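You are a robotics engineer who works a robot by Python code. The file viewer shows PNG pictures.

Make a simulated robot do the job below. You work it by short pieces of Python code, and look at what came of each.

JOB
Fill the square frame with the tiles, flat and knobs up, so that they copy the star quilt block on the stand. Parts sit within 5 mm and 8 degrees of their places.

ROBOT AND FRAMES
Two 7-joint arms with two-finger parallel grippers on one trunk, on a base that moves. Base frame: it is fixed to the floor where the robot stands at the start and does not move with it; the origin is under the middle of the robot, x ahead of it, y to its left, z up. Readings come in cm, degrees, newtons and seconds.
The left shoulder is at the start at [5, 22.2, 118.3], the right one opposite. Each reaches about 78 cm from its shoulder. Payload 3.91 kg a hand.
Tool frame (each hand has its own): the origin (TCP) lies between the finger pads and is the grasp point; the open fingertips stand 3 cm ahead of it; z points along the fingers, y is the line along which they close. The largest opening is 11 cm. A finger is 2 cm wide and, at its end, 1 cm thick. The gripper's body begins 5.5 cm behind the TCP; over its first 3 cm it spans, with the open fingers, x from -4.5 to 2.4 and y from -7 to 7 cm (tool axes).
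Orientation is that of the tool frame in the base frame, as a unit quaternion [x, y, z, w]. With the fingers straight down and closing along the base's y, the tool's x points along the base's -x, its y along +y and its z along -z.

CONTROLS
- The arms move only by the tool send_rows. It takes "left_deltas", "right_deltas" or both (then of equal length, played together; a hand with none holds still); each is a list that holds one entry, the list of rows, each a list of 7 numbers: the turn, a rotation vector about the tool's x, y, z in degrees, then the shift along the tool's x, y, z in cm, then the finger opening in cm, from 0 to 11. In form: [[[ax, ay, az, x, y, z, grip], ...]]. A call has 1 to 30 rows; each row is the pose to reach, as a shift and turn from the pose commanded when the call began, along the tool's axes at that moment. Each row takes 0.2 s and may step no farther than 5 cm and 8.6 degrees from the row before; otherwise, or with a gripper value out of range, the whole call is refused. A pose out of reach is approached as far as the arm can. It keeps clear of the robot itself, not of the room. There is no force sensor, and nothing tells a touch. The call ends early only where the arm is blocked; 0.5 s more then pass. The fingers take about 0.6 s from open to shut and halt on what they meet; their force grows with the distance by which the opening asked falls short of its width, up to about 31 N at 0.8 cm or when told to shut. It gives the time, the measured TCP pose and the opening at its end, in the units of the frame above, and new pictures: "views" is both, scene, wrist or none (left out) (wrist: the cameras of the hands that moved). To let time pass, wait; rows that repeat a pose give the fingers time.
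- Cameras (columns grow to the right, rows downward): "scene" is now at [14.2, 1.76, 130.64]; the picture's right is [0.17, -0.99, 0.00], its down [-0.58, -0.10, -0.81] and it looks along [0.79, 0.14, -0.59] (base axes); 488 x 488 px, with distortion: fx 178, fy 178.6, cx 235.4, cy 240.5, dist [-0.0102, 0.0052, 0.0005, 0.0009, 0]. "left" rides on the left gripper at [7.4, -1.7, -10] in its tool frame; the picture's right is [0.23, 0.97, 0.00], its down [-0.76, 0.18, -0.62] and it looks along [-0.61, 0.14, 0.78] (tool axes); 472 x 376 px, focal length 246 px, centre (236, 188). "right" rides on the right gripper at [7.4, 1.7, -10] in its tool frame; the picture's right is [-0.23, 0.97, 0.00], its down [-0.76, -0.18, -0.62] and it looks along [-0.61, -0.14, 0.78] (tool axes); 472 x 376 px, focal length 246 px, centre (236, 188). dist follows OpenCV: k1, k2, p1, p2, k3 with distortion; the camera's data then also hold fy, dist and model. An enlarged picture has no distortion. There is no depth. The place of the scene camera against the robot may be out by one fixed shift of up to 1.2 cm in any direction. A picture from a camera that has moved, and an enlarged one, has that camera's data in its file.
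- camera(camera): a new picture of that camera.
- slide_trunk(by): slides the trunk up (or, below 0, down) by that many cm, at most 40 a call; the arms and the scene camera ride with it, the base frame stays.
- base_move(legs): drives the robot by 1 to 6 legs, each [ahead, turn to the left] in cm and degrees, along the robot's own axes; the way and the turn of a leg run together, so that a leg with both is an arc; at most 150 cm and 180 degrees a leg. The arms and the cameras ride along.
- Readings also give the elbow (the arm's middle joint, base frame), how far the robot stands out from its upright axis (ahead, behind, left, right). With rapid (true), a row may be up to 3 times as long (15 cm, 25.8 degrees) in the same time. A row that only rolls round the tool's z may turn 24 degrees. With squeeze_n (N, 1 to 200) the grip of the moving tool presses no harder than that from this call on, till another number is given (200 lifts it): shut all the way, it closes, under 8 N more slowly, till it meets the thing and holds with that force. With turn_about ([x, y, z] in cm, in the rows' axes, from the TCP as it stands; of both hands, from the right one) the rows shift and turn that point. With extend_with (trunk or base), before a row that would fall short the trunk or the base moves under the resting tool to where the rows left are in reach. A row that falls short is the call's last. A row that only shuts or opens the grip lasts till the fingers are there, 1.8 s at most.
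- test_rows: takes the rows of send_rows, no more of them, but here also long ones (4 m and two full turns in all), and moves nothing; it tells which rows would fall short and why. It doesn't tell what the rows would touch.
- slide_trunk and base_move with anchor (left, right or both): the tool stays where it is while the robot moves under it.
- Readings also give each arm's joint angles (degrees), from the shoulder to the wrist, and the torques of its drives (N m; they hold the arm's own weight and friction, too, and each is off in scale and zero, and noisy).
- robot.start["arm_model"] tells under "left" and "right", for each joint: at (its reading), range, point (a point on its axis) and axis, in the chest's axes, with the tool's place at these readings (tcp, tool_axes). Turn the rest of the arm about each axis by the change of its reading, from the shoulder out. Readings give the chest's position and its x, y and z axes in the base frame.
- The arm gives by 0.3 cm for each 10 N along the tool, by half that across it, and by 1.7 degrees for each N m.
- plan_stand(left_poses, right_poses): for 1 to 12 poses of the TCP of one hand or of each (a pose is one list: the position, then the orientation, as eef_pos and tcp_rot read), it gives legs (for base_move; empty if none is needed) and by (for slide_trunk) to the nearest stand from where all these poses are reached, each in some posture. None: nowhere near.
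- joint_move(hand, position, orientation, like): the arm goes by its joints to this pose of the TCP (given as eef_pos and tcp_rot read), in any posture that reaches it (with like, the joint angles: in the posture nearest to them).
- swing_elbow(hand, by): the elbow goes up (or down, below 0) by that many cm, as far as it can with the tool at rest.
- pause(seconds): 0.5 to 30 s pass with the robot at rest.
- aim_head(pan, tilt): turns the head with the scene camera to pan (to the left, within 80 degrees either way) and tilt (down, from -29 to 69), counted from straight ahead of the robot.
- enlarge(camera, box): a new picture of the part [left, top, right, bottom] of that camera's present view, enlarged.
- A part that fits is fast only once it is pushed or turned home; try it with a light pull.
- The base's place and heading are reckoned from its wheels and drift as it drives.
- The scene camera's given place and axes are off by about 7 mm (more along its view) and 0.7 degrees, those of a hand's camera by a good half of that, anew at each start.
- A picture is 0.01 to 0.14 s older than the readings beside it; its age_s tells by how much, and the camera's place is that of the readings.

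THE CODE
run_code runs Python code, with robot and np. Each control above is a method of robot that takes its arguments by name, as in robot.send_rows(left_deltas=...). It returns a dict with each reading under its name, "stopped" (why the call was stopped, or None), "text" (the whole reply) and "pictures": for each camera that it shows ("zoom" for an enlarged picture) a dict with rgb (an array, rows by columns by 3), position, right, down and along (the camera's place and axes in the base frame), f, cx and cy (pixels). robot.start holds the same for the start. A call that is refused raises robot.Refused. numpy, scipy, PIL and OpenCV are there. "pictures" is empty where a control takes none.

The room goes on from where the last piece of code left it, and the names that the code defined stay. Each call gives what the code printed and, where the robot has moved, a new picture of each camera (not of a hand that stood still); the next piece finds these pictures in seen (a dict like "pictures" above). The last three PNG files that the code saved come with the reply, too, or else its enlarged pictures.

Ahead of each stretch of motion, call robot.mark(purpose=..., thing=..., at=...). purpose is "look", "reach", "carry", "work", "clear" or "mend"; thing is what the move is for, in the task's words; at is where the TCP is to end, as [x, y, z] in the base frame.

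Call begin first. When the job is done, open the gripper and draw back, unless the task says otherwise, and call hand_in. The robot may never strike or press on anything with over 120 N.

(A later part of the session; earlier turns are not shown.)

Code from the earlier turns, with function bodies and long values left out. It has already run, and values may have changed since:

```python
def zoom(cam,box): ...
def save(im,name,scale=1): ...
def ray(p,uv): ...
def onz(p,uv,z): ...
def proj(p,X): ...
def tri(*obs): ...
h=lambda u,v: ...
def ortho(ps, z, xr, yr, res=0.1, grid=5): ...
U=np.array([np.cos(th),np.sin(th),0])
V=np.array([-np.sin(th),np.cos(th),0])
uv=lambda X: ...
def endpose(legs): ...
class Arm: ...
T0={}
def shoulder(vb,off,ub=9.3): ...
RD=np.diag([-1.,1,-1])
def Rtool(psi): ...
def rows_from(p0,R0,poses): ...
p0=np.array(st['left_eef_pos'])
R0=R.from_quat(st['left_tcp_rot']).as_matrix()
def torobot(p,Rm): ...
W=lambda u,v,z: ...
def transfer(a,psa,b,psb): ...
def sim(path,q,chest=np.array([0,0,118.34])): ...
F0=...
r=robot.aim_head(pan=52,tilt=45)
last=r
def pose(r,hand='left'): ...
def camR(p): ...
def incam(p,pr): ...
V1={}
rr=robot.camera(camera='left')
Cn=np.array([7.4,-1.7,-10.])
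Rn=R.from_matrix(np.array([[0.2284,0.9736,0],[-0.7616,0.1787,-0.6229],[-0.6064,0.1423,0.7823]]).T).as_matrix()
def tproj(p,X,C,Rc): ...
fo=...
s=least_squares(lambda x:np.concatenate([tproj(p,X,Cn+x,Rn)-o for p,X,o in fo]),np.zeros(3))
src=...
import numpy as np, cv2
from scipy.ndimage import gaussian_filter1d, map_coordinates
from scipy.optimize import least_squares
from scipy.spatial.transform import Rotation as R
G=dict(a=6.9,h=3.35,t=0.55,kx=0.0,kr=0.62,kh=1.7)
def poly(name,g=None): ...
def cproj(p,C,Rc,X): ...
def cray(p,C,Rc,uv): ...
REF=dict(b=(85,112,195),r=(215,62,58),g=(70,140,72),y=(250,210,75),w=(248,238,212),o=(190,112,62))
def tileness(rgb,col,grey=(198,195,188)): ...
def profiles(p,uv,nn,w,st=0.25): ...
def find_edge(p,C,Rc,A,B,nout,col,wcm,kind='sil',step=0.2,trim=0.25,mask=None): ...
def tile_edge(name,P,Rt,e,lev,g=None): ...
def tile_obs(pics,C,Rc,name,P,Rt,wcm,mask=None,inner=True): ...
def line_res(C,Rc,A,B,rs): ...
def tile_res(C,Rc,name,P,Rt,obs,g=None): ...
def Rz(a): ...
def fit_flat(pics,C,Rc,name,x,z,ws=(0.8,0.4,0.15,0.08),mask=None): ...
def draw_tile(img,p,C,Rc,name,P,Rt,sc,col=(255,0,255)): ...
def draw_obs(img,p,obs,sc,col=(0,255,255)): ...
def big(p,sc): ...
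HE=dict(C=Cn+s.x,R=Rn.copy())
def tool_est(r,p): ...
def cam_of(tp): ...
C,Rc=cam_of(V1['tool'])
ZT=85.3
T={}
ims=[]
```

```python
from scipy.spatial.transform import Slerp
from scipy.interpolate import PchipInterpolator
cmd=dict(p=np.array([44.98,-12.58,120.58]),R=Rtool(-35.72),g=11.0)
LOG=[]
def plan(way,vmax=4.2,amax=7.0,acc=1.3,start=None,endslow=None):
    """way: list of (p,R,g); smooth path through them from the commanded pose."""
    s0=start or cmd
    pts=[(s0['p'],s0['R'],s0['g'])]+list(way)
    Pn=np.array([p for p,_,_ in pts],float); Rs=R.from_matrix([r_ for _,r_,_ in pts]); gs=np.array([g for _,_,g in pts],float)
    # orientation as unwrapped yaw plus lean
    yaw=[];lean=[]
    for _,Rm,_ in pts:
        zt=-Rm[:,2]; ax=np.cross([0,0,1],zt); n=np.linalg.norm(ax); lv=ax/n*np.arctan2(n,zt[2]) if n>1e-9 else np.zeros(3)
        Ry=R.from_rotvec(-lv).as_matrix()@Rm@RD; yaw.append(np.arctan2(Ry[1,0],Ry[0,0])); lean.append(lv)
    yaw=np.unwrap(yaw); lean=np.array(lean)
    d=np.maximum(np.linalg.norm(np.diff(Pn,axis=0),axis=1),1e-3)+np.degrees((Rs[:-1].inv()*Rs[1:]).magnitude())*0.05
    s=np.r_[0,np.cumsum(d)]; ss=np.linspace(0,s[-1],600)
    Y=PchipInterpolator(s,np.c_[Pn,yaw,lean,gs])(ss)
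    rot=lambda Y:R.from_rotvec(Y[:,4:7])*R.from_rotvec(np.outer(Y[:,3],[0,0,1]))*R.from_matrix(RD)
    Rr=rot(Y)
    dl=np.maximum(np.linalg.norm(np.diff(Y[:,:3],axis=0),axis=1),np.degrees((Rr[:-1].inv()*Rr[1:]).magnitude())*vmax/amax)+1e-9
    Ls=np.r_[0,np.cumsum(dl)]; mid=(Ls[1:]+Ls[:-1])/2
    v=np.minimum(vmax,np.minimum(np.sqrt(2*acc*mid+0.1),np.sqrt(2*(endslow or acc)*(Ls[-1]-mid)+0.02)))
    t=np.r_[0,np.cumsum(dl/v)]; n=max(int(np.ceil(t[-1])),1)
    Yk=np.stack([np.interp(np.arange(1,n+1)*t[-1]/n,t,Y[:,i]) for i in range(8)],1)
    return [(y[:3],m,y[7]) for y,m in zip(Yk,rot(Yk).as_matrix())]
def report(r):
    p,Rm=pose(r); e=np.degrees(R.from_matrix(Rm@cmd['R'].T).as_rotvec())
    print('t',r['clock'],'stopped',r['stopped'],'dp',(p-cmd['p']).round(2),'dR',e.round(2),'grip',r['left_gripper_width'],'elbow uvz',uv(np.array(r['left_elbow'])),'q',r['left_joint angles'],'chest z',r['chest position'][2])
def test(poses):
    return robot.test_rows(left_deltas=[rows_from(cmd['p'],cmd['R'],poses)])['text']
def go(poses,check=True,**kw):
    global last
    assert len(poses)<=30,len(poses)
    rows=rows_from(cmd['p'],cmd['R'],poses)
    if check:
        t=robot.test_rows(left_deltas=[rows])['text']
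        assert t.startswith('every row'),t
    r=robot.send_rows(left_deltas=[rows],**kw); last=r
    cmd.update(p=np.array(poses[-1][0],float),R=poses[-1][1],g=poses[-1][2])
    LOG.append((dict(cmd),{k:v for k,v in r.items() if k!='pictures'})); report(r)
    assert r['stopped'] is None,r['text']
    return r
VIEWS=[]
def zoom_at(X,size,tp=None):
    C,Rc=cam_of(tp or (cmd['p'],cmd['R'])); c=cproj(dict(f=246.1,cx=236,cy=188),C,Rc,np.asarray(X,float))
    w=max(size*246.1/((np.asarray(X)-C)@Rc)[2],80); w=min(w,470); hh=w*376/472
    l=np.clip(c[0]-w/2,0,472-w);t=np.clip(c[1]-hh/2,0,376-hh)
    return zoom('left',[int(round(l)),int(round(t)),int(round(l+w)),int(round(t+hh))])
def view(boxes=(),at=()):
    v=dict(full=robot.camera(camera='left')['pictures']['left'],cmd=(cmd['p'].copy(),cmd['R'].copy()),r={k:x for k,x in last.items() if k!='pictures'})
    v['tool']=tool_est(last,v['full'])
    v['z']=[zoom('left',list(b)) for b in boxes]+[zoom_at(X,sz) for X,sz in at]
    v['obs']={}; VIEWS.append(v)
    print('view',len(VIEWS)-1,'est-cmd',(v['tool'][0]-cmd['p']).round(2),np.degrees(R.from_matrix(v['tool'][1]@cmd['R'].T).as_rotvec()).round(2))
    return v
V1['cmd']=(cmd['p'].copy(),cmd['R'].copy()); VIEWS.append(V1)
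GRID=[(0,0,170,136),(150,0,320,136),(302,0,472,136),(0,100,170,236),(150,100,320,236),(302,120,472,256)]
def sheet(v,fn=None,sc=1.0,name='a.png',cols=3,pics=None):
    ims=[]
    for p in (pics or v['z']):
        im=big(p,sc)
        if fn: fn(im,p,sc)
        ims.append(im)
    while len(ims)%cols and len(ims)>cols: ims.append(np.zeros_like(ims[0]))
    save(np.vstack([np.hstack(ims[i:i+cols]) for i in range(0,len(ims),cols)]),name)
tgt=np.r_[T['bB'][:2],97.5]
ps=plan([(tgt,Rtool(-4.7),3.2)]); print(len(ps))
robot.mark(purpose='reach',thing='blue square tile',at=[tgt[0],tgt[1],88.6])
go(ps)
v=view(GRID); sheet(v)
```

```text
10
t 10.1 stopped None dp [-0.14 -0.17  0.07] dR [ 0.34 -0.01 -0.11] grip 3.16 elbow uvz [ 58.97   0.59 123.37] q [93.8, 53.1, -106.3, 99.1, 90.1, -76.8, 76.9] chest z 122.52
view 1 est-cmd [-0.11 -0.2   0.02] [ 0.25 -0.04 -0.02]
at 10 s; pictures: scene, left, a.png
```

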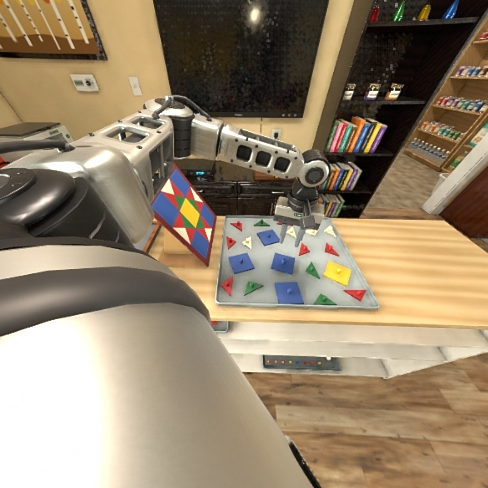

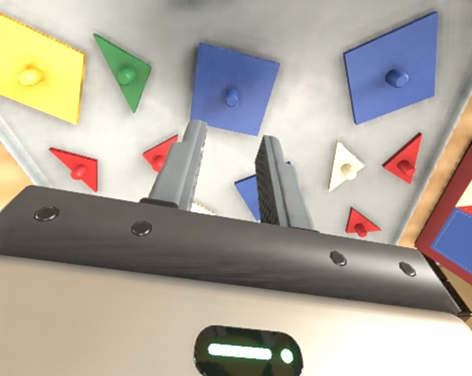

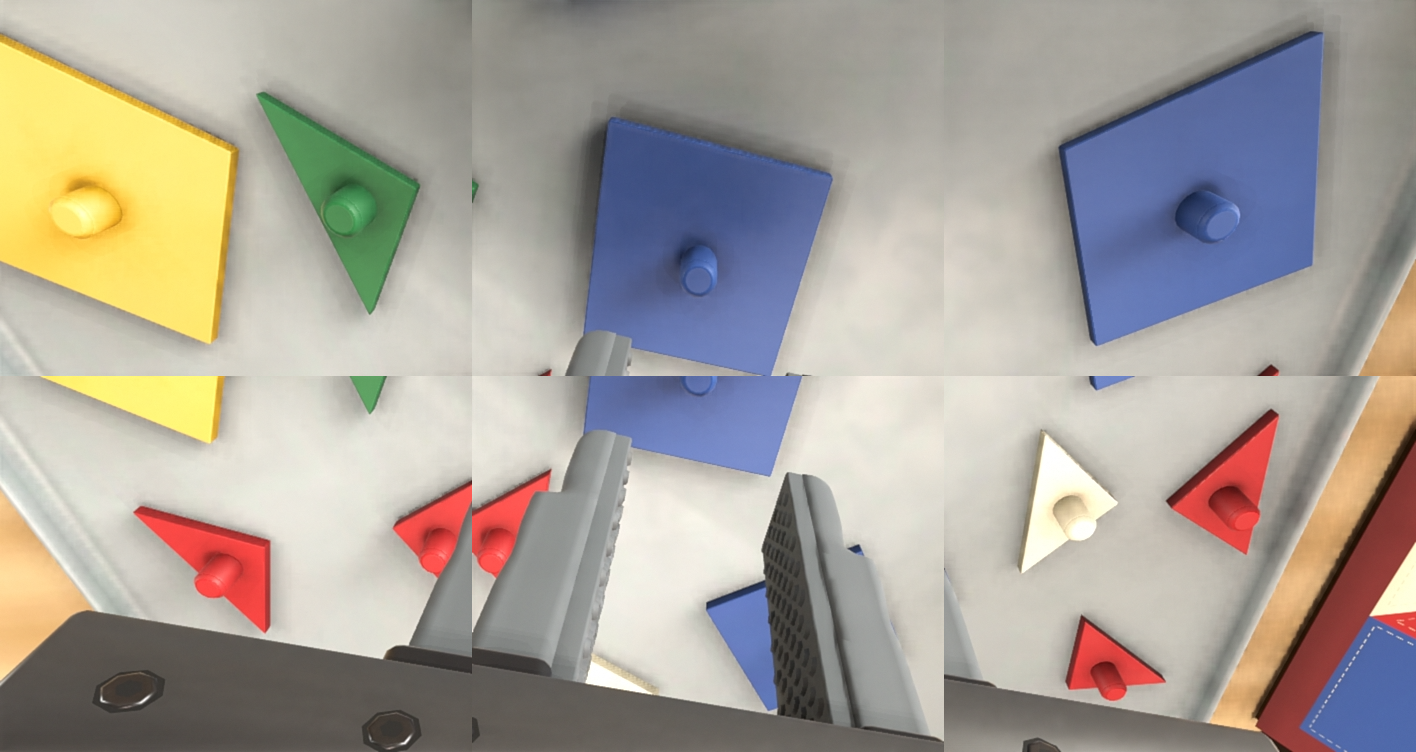

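```python
src2=r'''
_tn0=tileness
def tileness(rgb,col,grey=(198,195,188)):
    if col!='w': return _tn0(rgb,col,grey)
    x=np.asarray(rgb,float)+2; S=x.sum(-1); cr=(x[...,0]-x[...,2])/S; rg=(x[...,0]-x[...,1])/S
    cream=np.clip((cr-0.026)/0.014,0,1)*np.clip((0.075-rg)/0.03,0,1)*np.clip((0.22-cr)/0.05,0,1)*np.clip((S-250)/80,0,1)
    return np.maximum(cream,np.clip((np.minimum(x[...,0],x[...,1])-234)/14,0,1))
def hit_box(o,D,lo,hi):
    with np.errstate(divide='ignore',invalid='ignore'):
        t1=(lo-o)/D;t2=(hi-o)/D
    tn=np.minimum(t1,t2).max(1);tf=np.maximum(t1,t2).min(1)
    return (tn<tf)&(tn<1)&(tf>0)
def finger_mask(tp,g,C,m=0.12):
    o=tp[1].T@(C-tp[0])
    def f(X):
        D=(X-tp[0])@tp[1]-o; out=hit_box(o,D,np.array([-5,-12,-9]),np.array([2.6,12,-5.3]))
        for sg in (1,-1):
            for y1,z1,xx in ((1.0,3.0,1.0),(1.45,1.2,1.1)):
                ya,yb=sorted([sg*(g/2-m),sg*(g/2+y1+m)])
                out|=hit_box(o,D,np.array([-xx-m,ya,-6]),np.array([xx+m,yb,z1+m]))
        return out
    return f
'''
open('vis.py','a').write(src2); exec(src2)
v=VIEWS[1]
F1=zoom('left',[180,108,290,196]); save(F1,'f.png',2)
def observe(v,names,ws=(0.8,0.4,0.15,0.08),tp=None,verbose=True):
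    tp=tp or v.get('fit') or v['tool']; C,Rc=cam_of(tp); mk=finger_mask(tp,v['cmd_g'] if 'cmd_g' in v else v['r']['left_gripper_width'],C); out={}
    for k in names:
        x,obs,res=fit_flat(v['z'],C,Rc,k,T[k],ZT,ws=ws,mask=mk)
        if len(res)>25 and len(set(e for e,_,_ in obs))>=2:
            v['obs'][k]=obs; out[k]=x
            if verbose: print(k,x.round(2),(x-T[k]).round(2),len(res),np.round(np.median(np.abs(res)),3))
    return out
V1['cmd_g']=11; V1['obs']={}
o=observe(V1,[k for k in T if k not in('gD','rH','wD')],ws=(0.4,0.15,0.1),verbose=False); T.update(o)
o1=observe(v,['y','gC','bB','bC','rE','rD','wA','rC','rF'])
def dpose(tp,d): return tp[0]+d[:3],R.from_rotvec(np.radians(d[3:6])).as_matrix()@tp[1]
FING=list(fo)
def bundle(views,names,sizes=True):
    global ZT
    nv=len(views); x0=np.r_[HE['C']-Cn,np.degrees(R.from_matrix(HE['R']@Rn.T).as_rotvec()),ZT,G['a'],G['h'],G['t'],np.zeros(6*nv),np.concatenate([T[k] for k in names])]
    def un(x): return Cn+x[:3],R.from_rotvec(np.radians(x[3:6])).as_matrix()@Rn,x[6],dict(G,a=x[7],h=x[8],t=x[9]),x[10:10+6*nv].reshape(-1,6),x[10+6*nv:].reshape(-1,3)
    def f(x):
        Ch,Rh,z,g,dv,tl=un(x); out=[x[:3]/0.4,x[3:6]/0.4,(dv/[.06,.06,.06,.1,.1,.1]).ravel()]
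        out+= [(tproj(p,X,Ch,Rh)-o)/p['f']*15/0.025 for p,X,o in FING]
        for v,d in zip(views,dv):
            tp=dpose(v['tool'],d); C=tp[0]+tp[1]@Ch; Rc=tp[1]@Rh
            for k,t in zip(names,tl):
                if k in v['obs']:
                    r_=tile_res(C,Rc,k,np.r_[t[:2],z],Rz(t[2]),v['obs'][k],g)/0.015
                    out.append(0.3*np.sign(r_)*np.sqrt(np.log1p(r_**2)))
        return np.concatenate(out)
    s=least_squares(f,x0,x_scale='jac'); Ch,Rh,z,g,dv,tl=un(s.x); sd=np.sqrt(np.diag(np.linalg.pinv(s.jac.T@s.jac)))
    print('HE',s.x[:6].round(3),'+-',sd[:6].round(3)); print('z,a,h,t',s.x[6:10].round(3),'+-',sd[6:10].round(3)); print(dv.round(2))
    HE.update(C=Ch,R=Rh); ZT=z; G.update(g)
    for v,d in zip(views,dv): v['fit']=dpose(v['tool'],d)
    for k,t in zip(names,tl): T[k]=t
    return s
names=[k for k in T if k in V1['obs']]
s_=bundle(VIEWS,names)
for v_ in VIEWS: observe(v_,list(v_['obs']),ws=(0.12,0.08),verbose=False)
s_=bundle(VIEWS,names)
def ov(v):
    C,Rc=cam_of(v.get('fit') or v['tool'])
    def fn(im,p,sc):
        for k in v['obs']:
            if k in T: draw_tile(im,p,C,Rc,k,np.r_[T[k][:2],ZT],Rz(T[k][2]),sc); draw_obs(im,p,v['obs'][k],sc)
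    return fn
sheet(v,ov(v),1.3)
```

```text
y [  64.07  -29.96 -108.56] [-0.08 -0.21  0.09] 136 0.008
gC [ 63.12 -22.43 111.89] [ 0.13 -0.25  0.11] 103 0.012
bB [ 63.58 -13.42 -94.63] [ 0.13 -0.38  0.07] 91 0.002
bC [ 59.93   0.08 -56.99] [ 0.11 -0.34 -0.04] 127 0.004
rE [ 73.84 -28.63 123.66] [-0.01 -0.15  0.13] 81 0.018
rD [ 71.31 -19.62 -98.  ] [-0.05 -0.19 -0.14] 58 0.005
wA [ 69.33  -0.22 104.22] [ 0.04 -0.57 -3.87] 96 0.007
rC [ 67.95   6.21 -66.95] [ 0.01 -0.49 -0.19] 92 0.018
rF [ 77.82   5.87 -29.73] [-0.07 -0.48  0.46] 58 0.003
HE [-0.369  0.367 -0.109  0.205 -0.442  0.193] +- [0.029 0.032 0.033 0.084 0.1   0.122]
z,a,h,t [84.859  6.922  3.388  0.491] +- [0.114 0.021 0.011 0.006]
[[-0.03 -0.01 -0.03  0.03  0.03 -0.02]
 [ 0.03  0.01  0.03 -0.03 -0.06  0.01]]
HE [-0.377  0.367 -0.113  0.206 -0.41   0.191] +- [0.027 0.032 0.032 0.082 0.091 0.122]
z,a,h,t [84.851  6.92   3.387  0.49 ] +- [0.114 0.021 0.011 0.006]
[[-0.03 -0.01 -0.03  0.01  0.03 -0.02]
 [ 0.03  0.01  0.03 -0.03 -0.04  0.01]]
at 10 s; pictures: f.png, a.png
```

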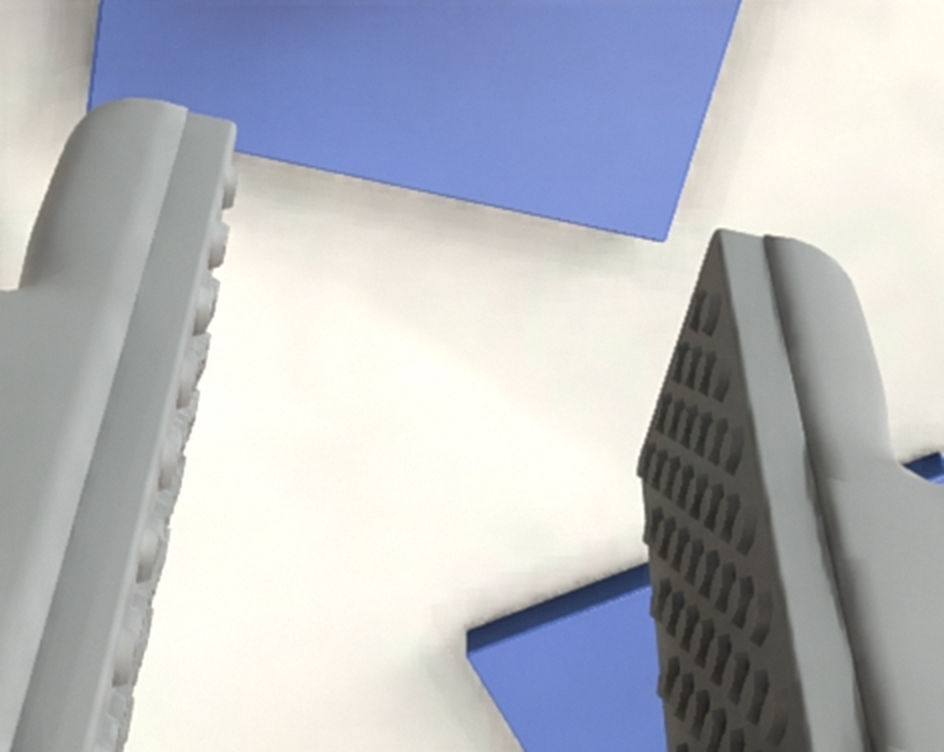

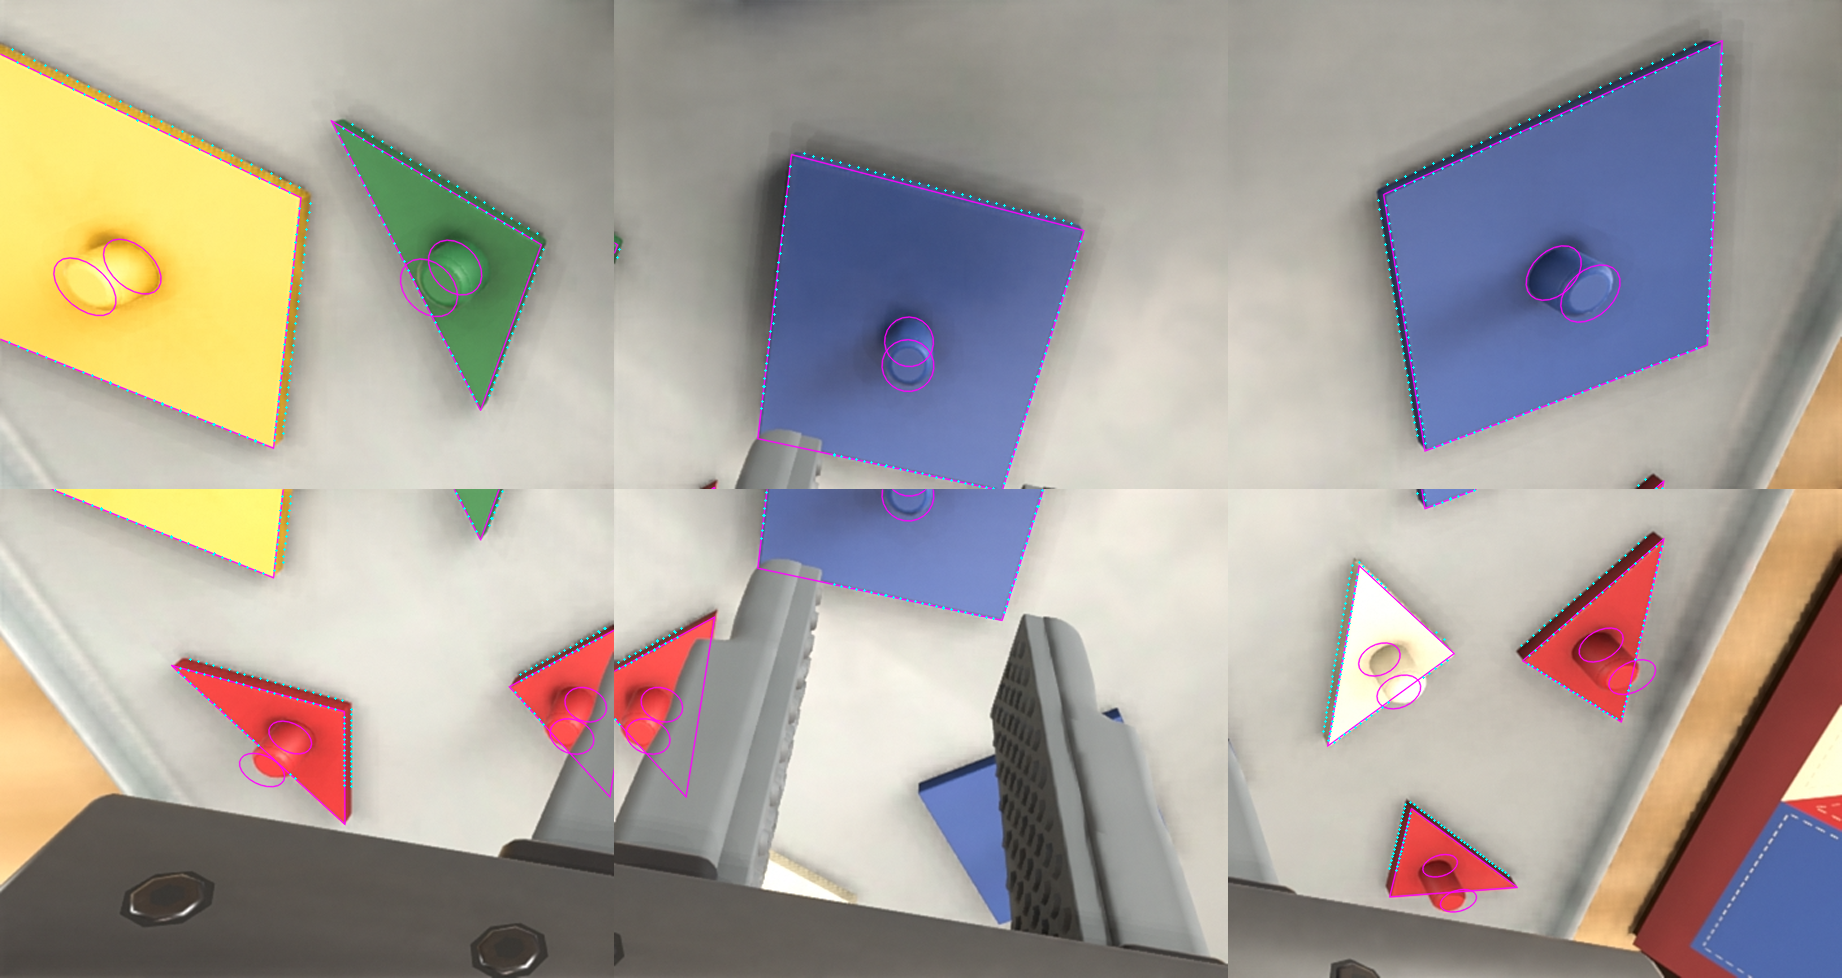

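```python
FING+= [(F1,(1,-1.59,3),(237/2,122/2)),(F1,(1,1.59,3),(718/2,227/2)),(F1,(-1,1.59,3),(636/2,471/2))]
print([ (tproj(p,X,HE['C'],HE['R'])-o).round(1) for p,X,o in FING])
s_=bundle(VIEWS,names)
G['kh']=1.5;G['kr']=0.6
v=VIEWS[1]; off=v['fit'][0]-v['cmd'][0]; print(off,T['bB'])
tgt=np.r_[T['bB'][:2],ZT+3.3]-off
ps=plan([(tgt+[0,0,4],Rtool(-4.7),2.9),(tgt,Rtool(-4.7),2.8)],endslow=0.6); print(len(ps))
robot.mark(purpose='reach',thing='blue square tile',at=tgt.tolist())
go(ps)
GRID2=[(0,40,170,176),(140,30,320,173),(302,60,472,196),(140,110,320,253)]
v=view(GRID2); sheet(v,cols=2,sc=1.5)
```

```text
[array([-0.3, -0.8]), array([1.1, 0.8]), array([ 1.5, -2.4]), array([-2.2,  2.8]), array([ 5. , -0.8]), array([-4.1, -3. ]), array([-2.6, -4.1])]
HE [-0.381  0.363 -0.073  0.208 -0.41   0.175] +- [0.026 0.028 0.031 0.081 0.091 0.116]
z,a,h,t [84.809  6.92   3.387  0.49 ] +- [0.113 0.021 0.011 0.006]
[[-0.02 -0.01 -0.03  0.01  0.02 -0.02]
 [ 0.03  0.01  0.03 -0.02 -0.04  0.01]]
[-0.08932491 -0.18898946  0.05148207] [ 63.76392219 -13.36524104 -94.69663294]
7
t 11.6 stopped None dp [ 0.02 -0.03  0.15] dR [-0.12 -0.11  0.11] grip 2.87 elbow uvz [ 58.64  -1.17 119.57] q [86.3, 49.0, -112.6, 92.4, 86.2, -64.7, 75.9] chest z 121.78
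view 2 est-cmd [-0.04 -0.03  0.14] [-0.08 -0.13  0.03]
at 12 s; pictures: scene, left, a.png
```

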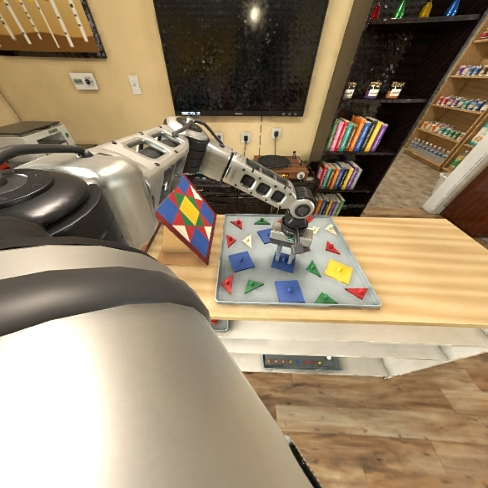

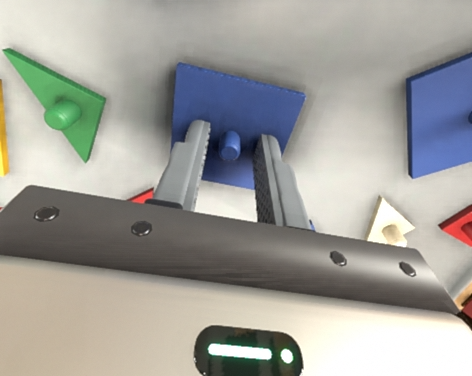

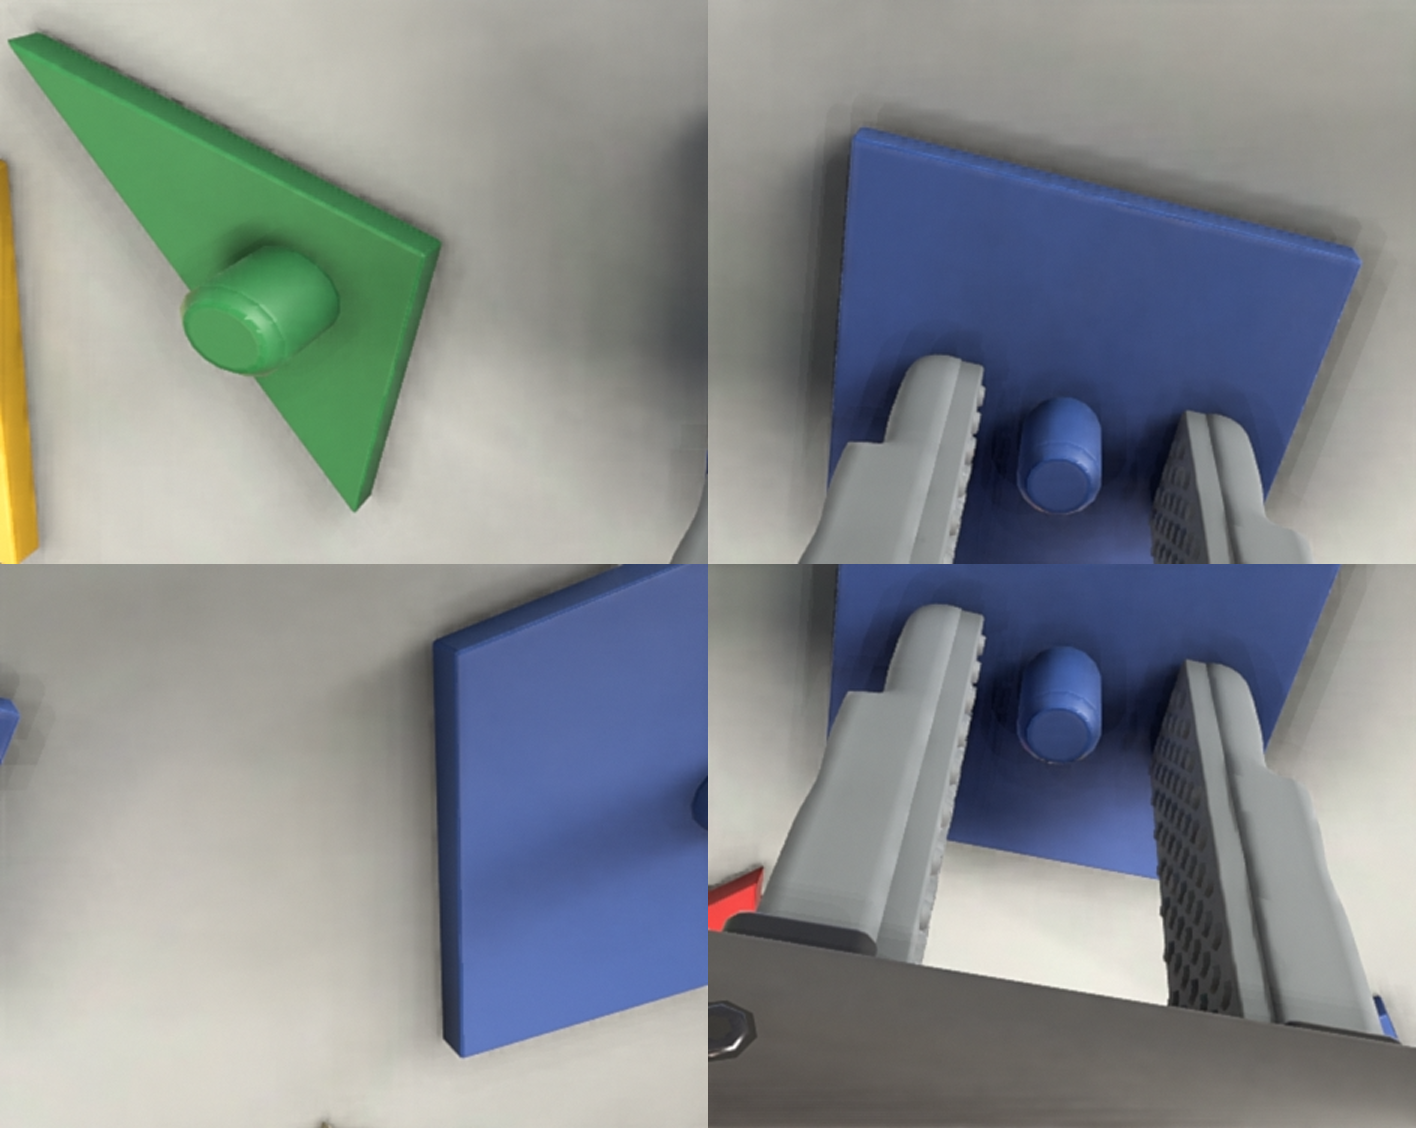

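```python
v=VIEWS[2]
observe(v,['y','gC','bB','bC','wA','rC'],ws=(0.3,0.15,0.08))
s_=bundle(VIEWS,names)
for v_ in VIEWS: observe(v_,list(v_['obs']),ws=(0.12,0.08),verbose=False)
s_=bundle(VIEWS,names)
print('tile in tool',v['fit'][1].T@(np.r_[T['bB'][:2],ZT]-v['fit'][0]), 'fit-cmd',v['fit'][0]-v['cmd'][0])
sheet(v,ov(v),1.5,cols=2)
C,Rc=cam_of(v['fit'])
def hitz(p,C,Rc,uv_,z):
    d=Rc@cray(p,C,Rc,uv_); return C+d*(z-C[2])/d[2]
for z in (1.2,1.3,1.4,1.5,1.6):
    kb=hitz(v['z'][1],C,Rc,((1059-708)/1.5,485/1.5),ZT+z); kg=hitz(v['z'][0],C,Rc,(224/1.5,337/1.5),ZT+z)
    print(z,(kb[:2]-T['bB'][:2]).round(2),(Rz(-T['gC'][2])@(kg-np.r_[T['gC'][:2],ZT])).round(2))
```

```text
gC [ 63.35 -22.7  111.57] [ 0.01 -0.07 -0.07] 109 0.009
bB [ 63.75 -13.39 -94.7 ] [-0.02 -0.03 -0.  ] 137 0.007
bC [ 60.09   0.25 -57.33] [-0.03  0.05 -0.24] 97 0.018
HE [-0.388  0.37  -0.077  0.228 -0.381  0.195] +- [0.025 0.026 0.03  0.07  0.085 0.113]
z,a,h,t [84.878  6.907  3.381  0.493] +- [0.075 0.015 0.009 0.006]
[[-0.01 -0.02 -0.03  0.    0.   -0.01]
 [ 0.    0.    0.06 -0.02 -0.04  0.02]
 [ 0.01  0.02 -0.03 -0.01  0.03 -0.03]]
HE [-0.388  0.371 -0.078  0.229 -0.379  0.195] +- [0.025 0.026 0.03  0.07  0.085 0.113]
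z,a,h,t [84.878  6.907  3.381  0.493] +- [0.075 0.015 0.009 0.006]
[[-0.01 -0.02 -0.03  0.    0.   -0.01]
 [ 0.    0.    0.06 -0.02 -0.04  0.02]
 [ 0.01  0.02 -0.03 -0.01  0.03 -0.03]]
tile in tool [ 0.08985012 -0.18831266  3.29117271] fit-cmd [-0.02902924 -0.01589993  0.11156126]
1.2 [0.24 0.03] [-0.09 -0.1   1.2 ]
1.3 [0.18 0.03] [ 0.   -0.07  1.3 ]
1.4 [0.12 0.02] [ 0.09 -0.05  1.4 ]
1.5 [0.06 0.02] [ 0.18 -0.02  1.5 ]
1.6 [0.   0.01] [0.26 0.   1.6 ]
at 12 s; pictures: a.png
```

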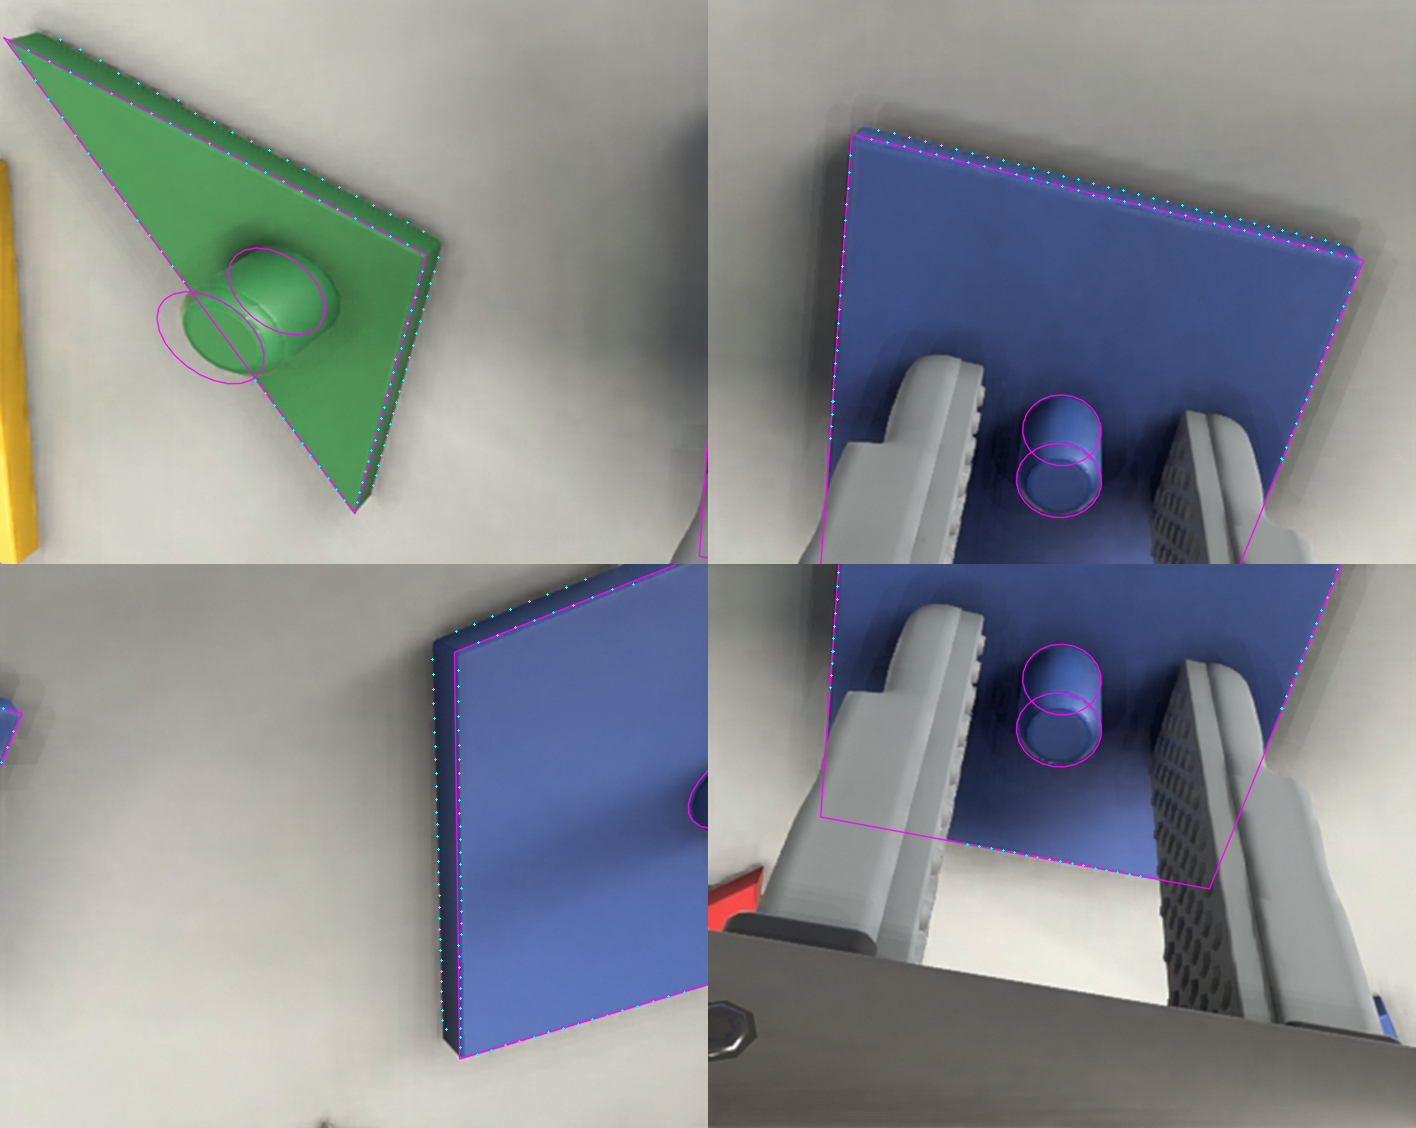

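```python
G.update(a=6.9,h=3.379,t=0.5,kx=0.273,kh=1.6,kr=0.6); ZT=84.89
for k in T:
    if k[0] in 'rgw': T[k]=T[k]+np.r_[0.273*np.cos(np.radians(T[k][2])),0.273*np.sin(np.radians(T[k][2])),0]
print('stand near-bottom corner',uv(hitz(VIEWS[0]['full'],*cam_of(VIEWS[0]['fit']),(388,54),84.4)))
STAND=np.array([[-3.2,84],[10.6,108.9],[12.2,108.9],[15,84]])
def stand_dist(X):
    X=np.atleast_2d(X); q=np.c_[X@V,X[:,2]]; u_=X@U
    dd=[];ins=np.ones(len(X),bool)
    for a,b in zip(STAND,np.roll(STAND,-1,0)):
        t=np.clip((q-a)@(b-a)/((b-a)@(b-a)),0,1); dd.append(np.linalg.norm(q-a-t[:,None]*(b-a),axis=1))
        ins&=((b-a)[0]*(q-a)[:,1]-(b-a)[1]*(q-a)[:,0])<0
    d=np.where(ins,0,np.min(dd,0)); du=np.maximum(np.maximum(55.3-u_,u_-85),0)
    return np.hypot(d,du)
def boxpts(x,y,z,n=(4,6,3)): return np.stack(np.meshgrid(np.linspace(*x,n[0]),np.linspace(*y,n[1]),np.linspace(*z,n[2])),-1).reshape(-1,3)
a_=np.linspace(0,2*np.pi,16,endpoint=False)
HAND=np.vstack([boxpts((-4.5,2.4),(-7,7),(-12,-5.5)),boxpts((2,11),(-4.5,2.5),(-15,-8)),boxpts((-1,1),(-3,3),(-5,3)),*[np.c_[6*np.cos(a_),6*np.sin(a_),0*a_+z] for z in (-14,-19,-23)]])
def clearance(poses,rad=4.9):
    H=np.vstack([HAND,np.c_[rad*np.cos(a_),rad*np.sin(a_),0*a_+3.8]]) if rad else HAND
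    ps=[(cmd['p'],cmd['R'],0)]+list(poses); out=[]
    for (p,Rm,_),(p2,R2,_) in zip(ps[:-1],ps[1:]):
        out.append(min(stand_dist(p2+H@R2.T).min(),stand_dist((p+p2)/2+H@R2.T).min()))
    return round(float(min(out)),1)
def mixR(Ra,Rb,t): return Slerp([0,1],R.from_matrix([Ra,Rb]))(t).as_matrix()
def arc(A,RA,B,RB,gA,gB,zt=115.6):
    """waypoints from tray pose A to frame pose B over the stand (without A and B)"""
    a,b=uv(A),uv(B); f=lambda v:(v-a[1])/(b[1]-a[1]); um=lambda v:max(a[0]+(b[0]-a[0])*f(v),57)
    v1=a[1]+0.42*(4-a[1]); v4=min(b[1]-0.8,19+0.65*(b[1]-19))
    w=[(W(a[0]+(um(v1)-a[0])*0.8,v1,a[2]+0.68*(zt-a[2])),0.2),(W(um(5),5,zt-0.3),0.55),(W(um(17),17,zt),0.8),(W(b[0]+(um(17)-b[0])*0.25,v4,max(zt-8,b[2]+3)),0.96)]
    return [(p,mixR(RA,RB,t),gA+(gB-gA)*t) for p,t in w]
v=VIEWS[2]; tp=v['fit']; d=np.r_[T['bB'][:2],ZT+3.25]-tp[0]; A=cmd['p']+d; RA=cmd['R']; GC=0.6
close=[(cmd['p']+0.7*d,RA,2.0),(A,RA,1.2),(A,RA,GC),(A,RA,GC)]
B=W(59.3,25.2,99); RB=Rtool(13.2)
st_=dict(p=A,R=RA,g=GC)
way=[(A+[0,0,3.5],RA,GC)]+arc(A,RA,B,RB,GC,GC)+[(B,RB,GC)]
ps=plan(way,start=st_); print(len(ps),clearance(ps),test(close+ps)); print(np.array([uv(p) for p,_,_ in ps]).round(1).tolist())
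```

```text
stand near-bottom corner [56.82 -2.67 84.4 ]
22 2.6 every row is in reach
[[59.0, -27.6, 89.0], [59.0, -27.6, 91.1], [59.0, -27.0, 94.4], [59.0, -24.9, 97.8], [59.0, -22.2, 100.8], [59.0, -19.1, 103.4], [59.1, -15.8, 105.7], [59.1, -12.5, 108.0], [59.1, -9.1, 110.2], [59.1, -5.5, 112.1], [59.2, -1.8, 113.8], [59.2, 2.0, 114.9], [59.2, 6.0, 115.4], [59.2, 10.1, 115.5], [59.2, 14.1, 115.6], [59.3, 18.1, 115.3], [59.3, 20.8, 112.3], [59.3, 22.6, 108.7], [59.3, 24.0, 104.9], [59.3, 24.8, 101.8], [59.3, 25.1, 99.8], [59.3, 25.2, 99.0]]
at 12 s; pictures: scene
```

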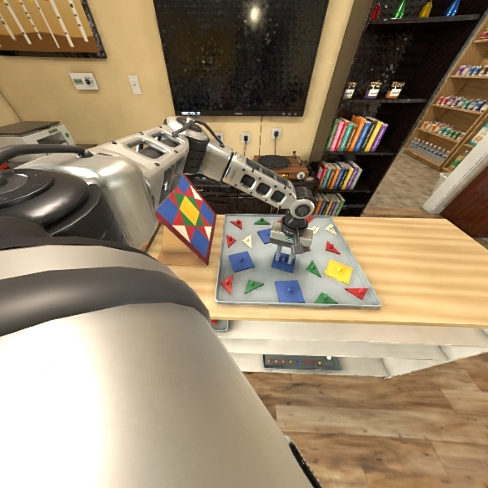

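```python
robot.mark(purpose='carry',thing='blue square tile',at=W(59.3,25.2,88.3).tolist())
go(close+ps)
GRID3=GRID+[(170,70,310,182),(140,110,320,253)]
v=view(GRID3); sheet(v,cols=3,sc=1.2)
```

```text
t 17.5 stopped None dp [ 0.    0.   -0.09] dR [-0.1  -0.13 -0.34] grip 1.07 elbow uvz [ 31.15  29.98 122.99] q [86.4, 138.6, -97.1, 104.1, 90.4, -79.9, 13.9] chest z 121.77
view 3 est-cmd [ 0.01 -0.1  -0.12] [-0.06 -0.14 -0.35]
at 18 s; pictures: scene, left, a.png
```

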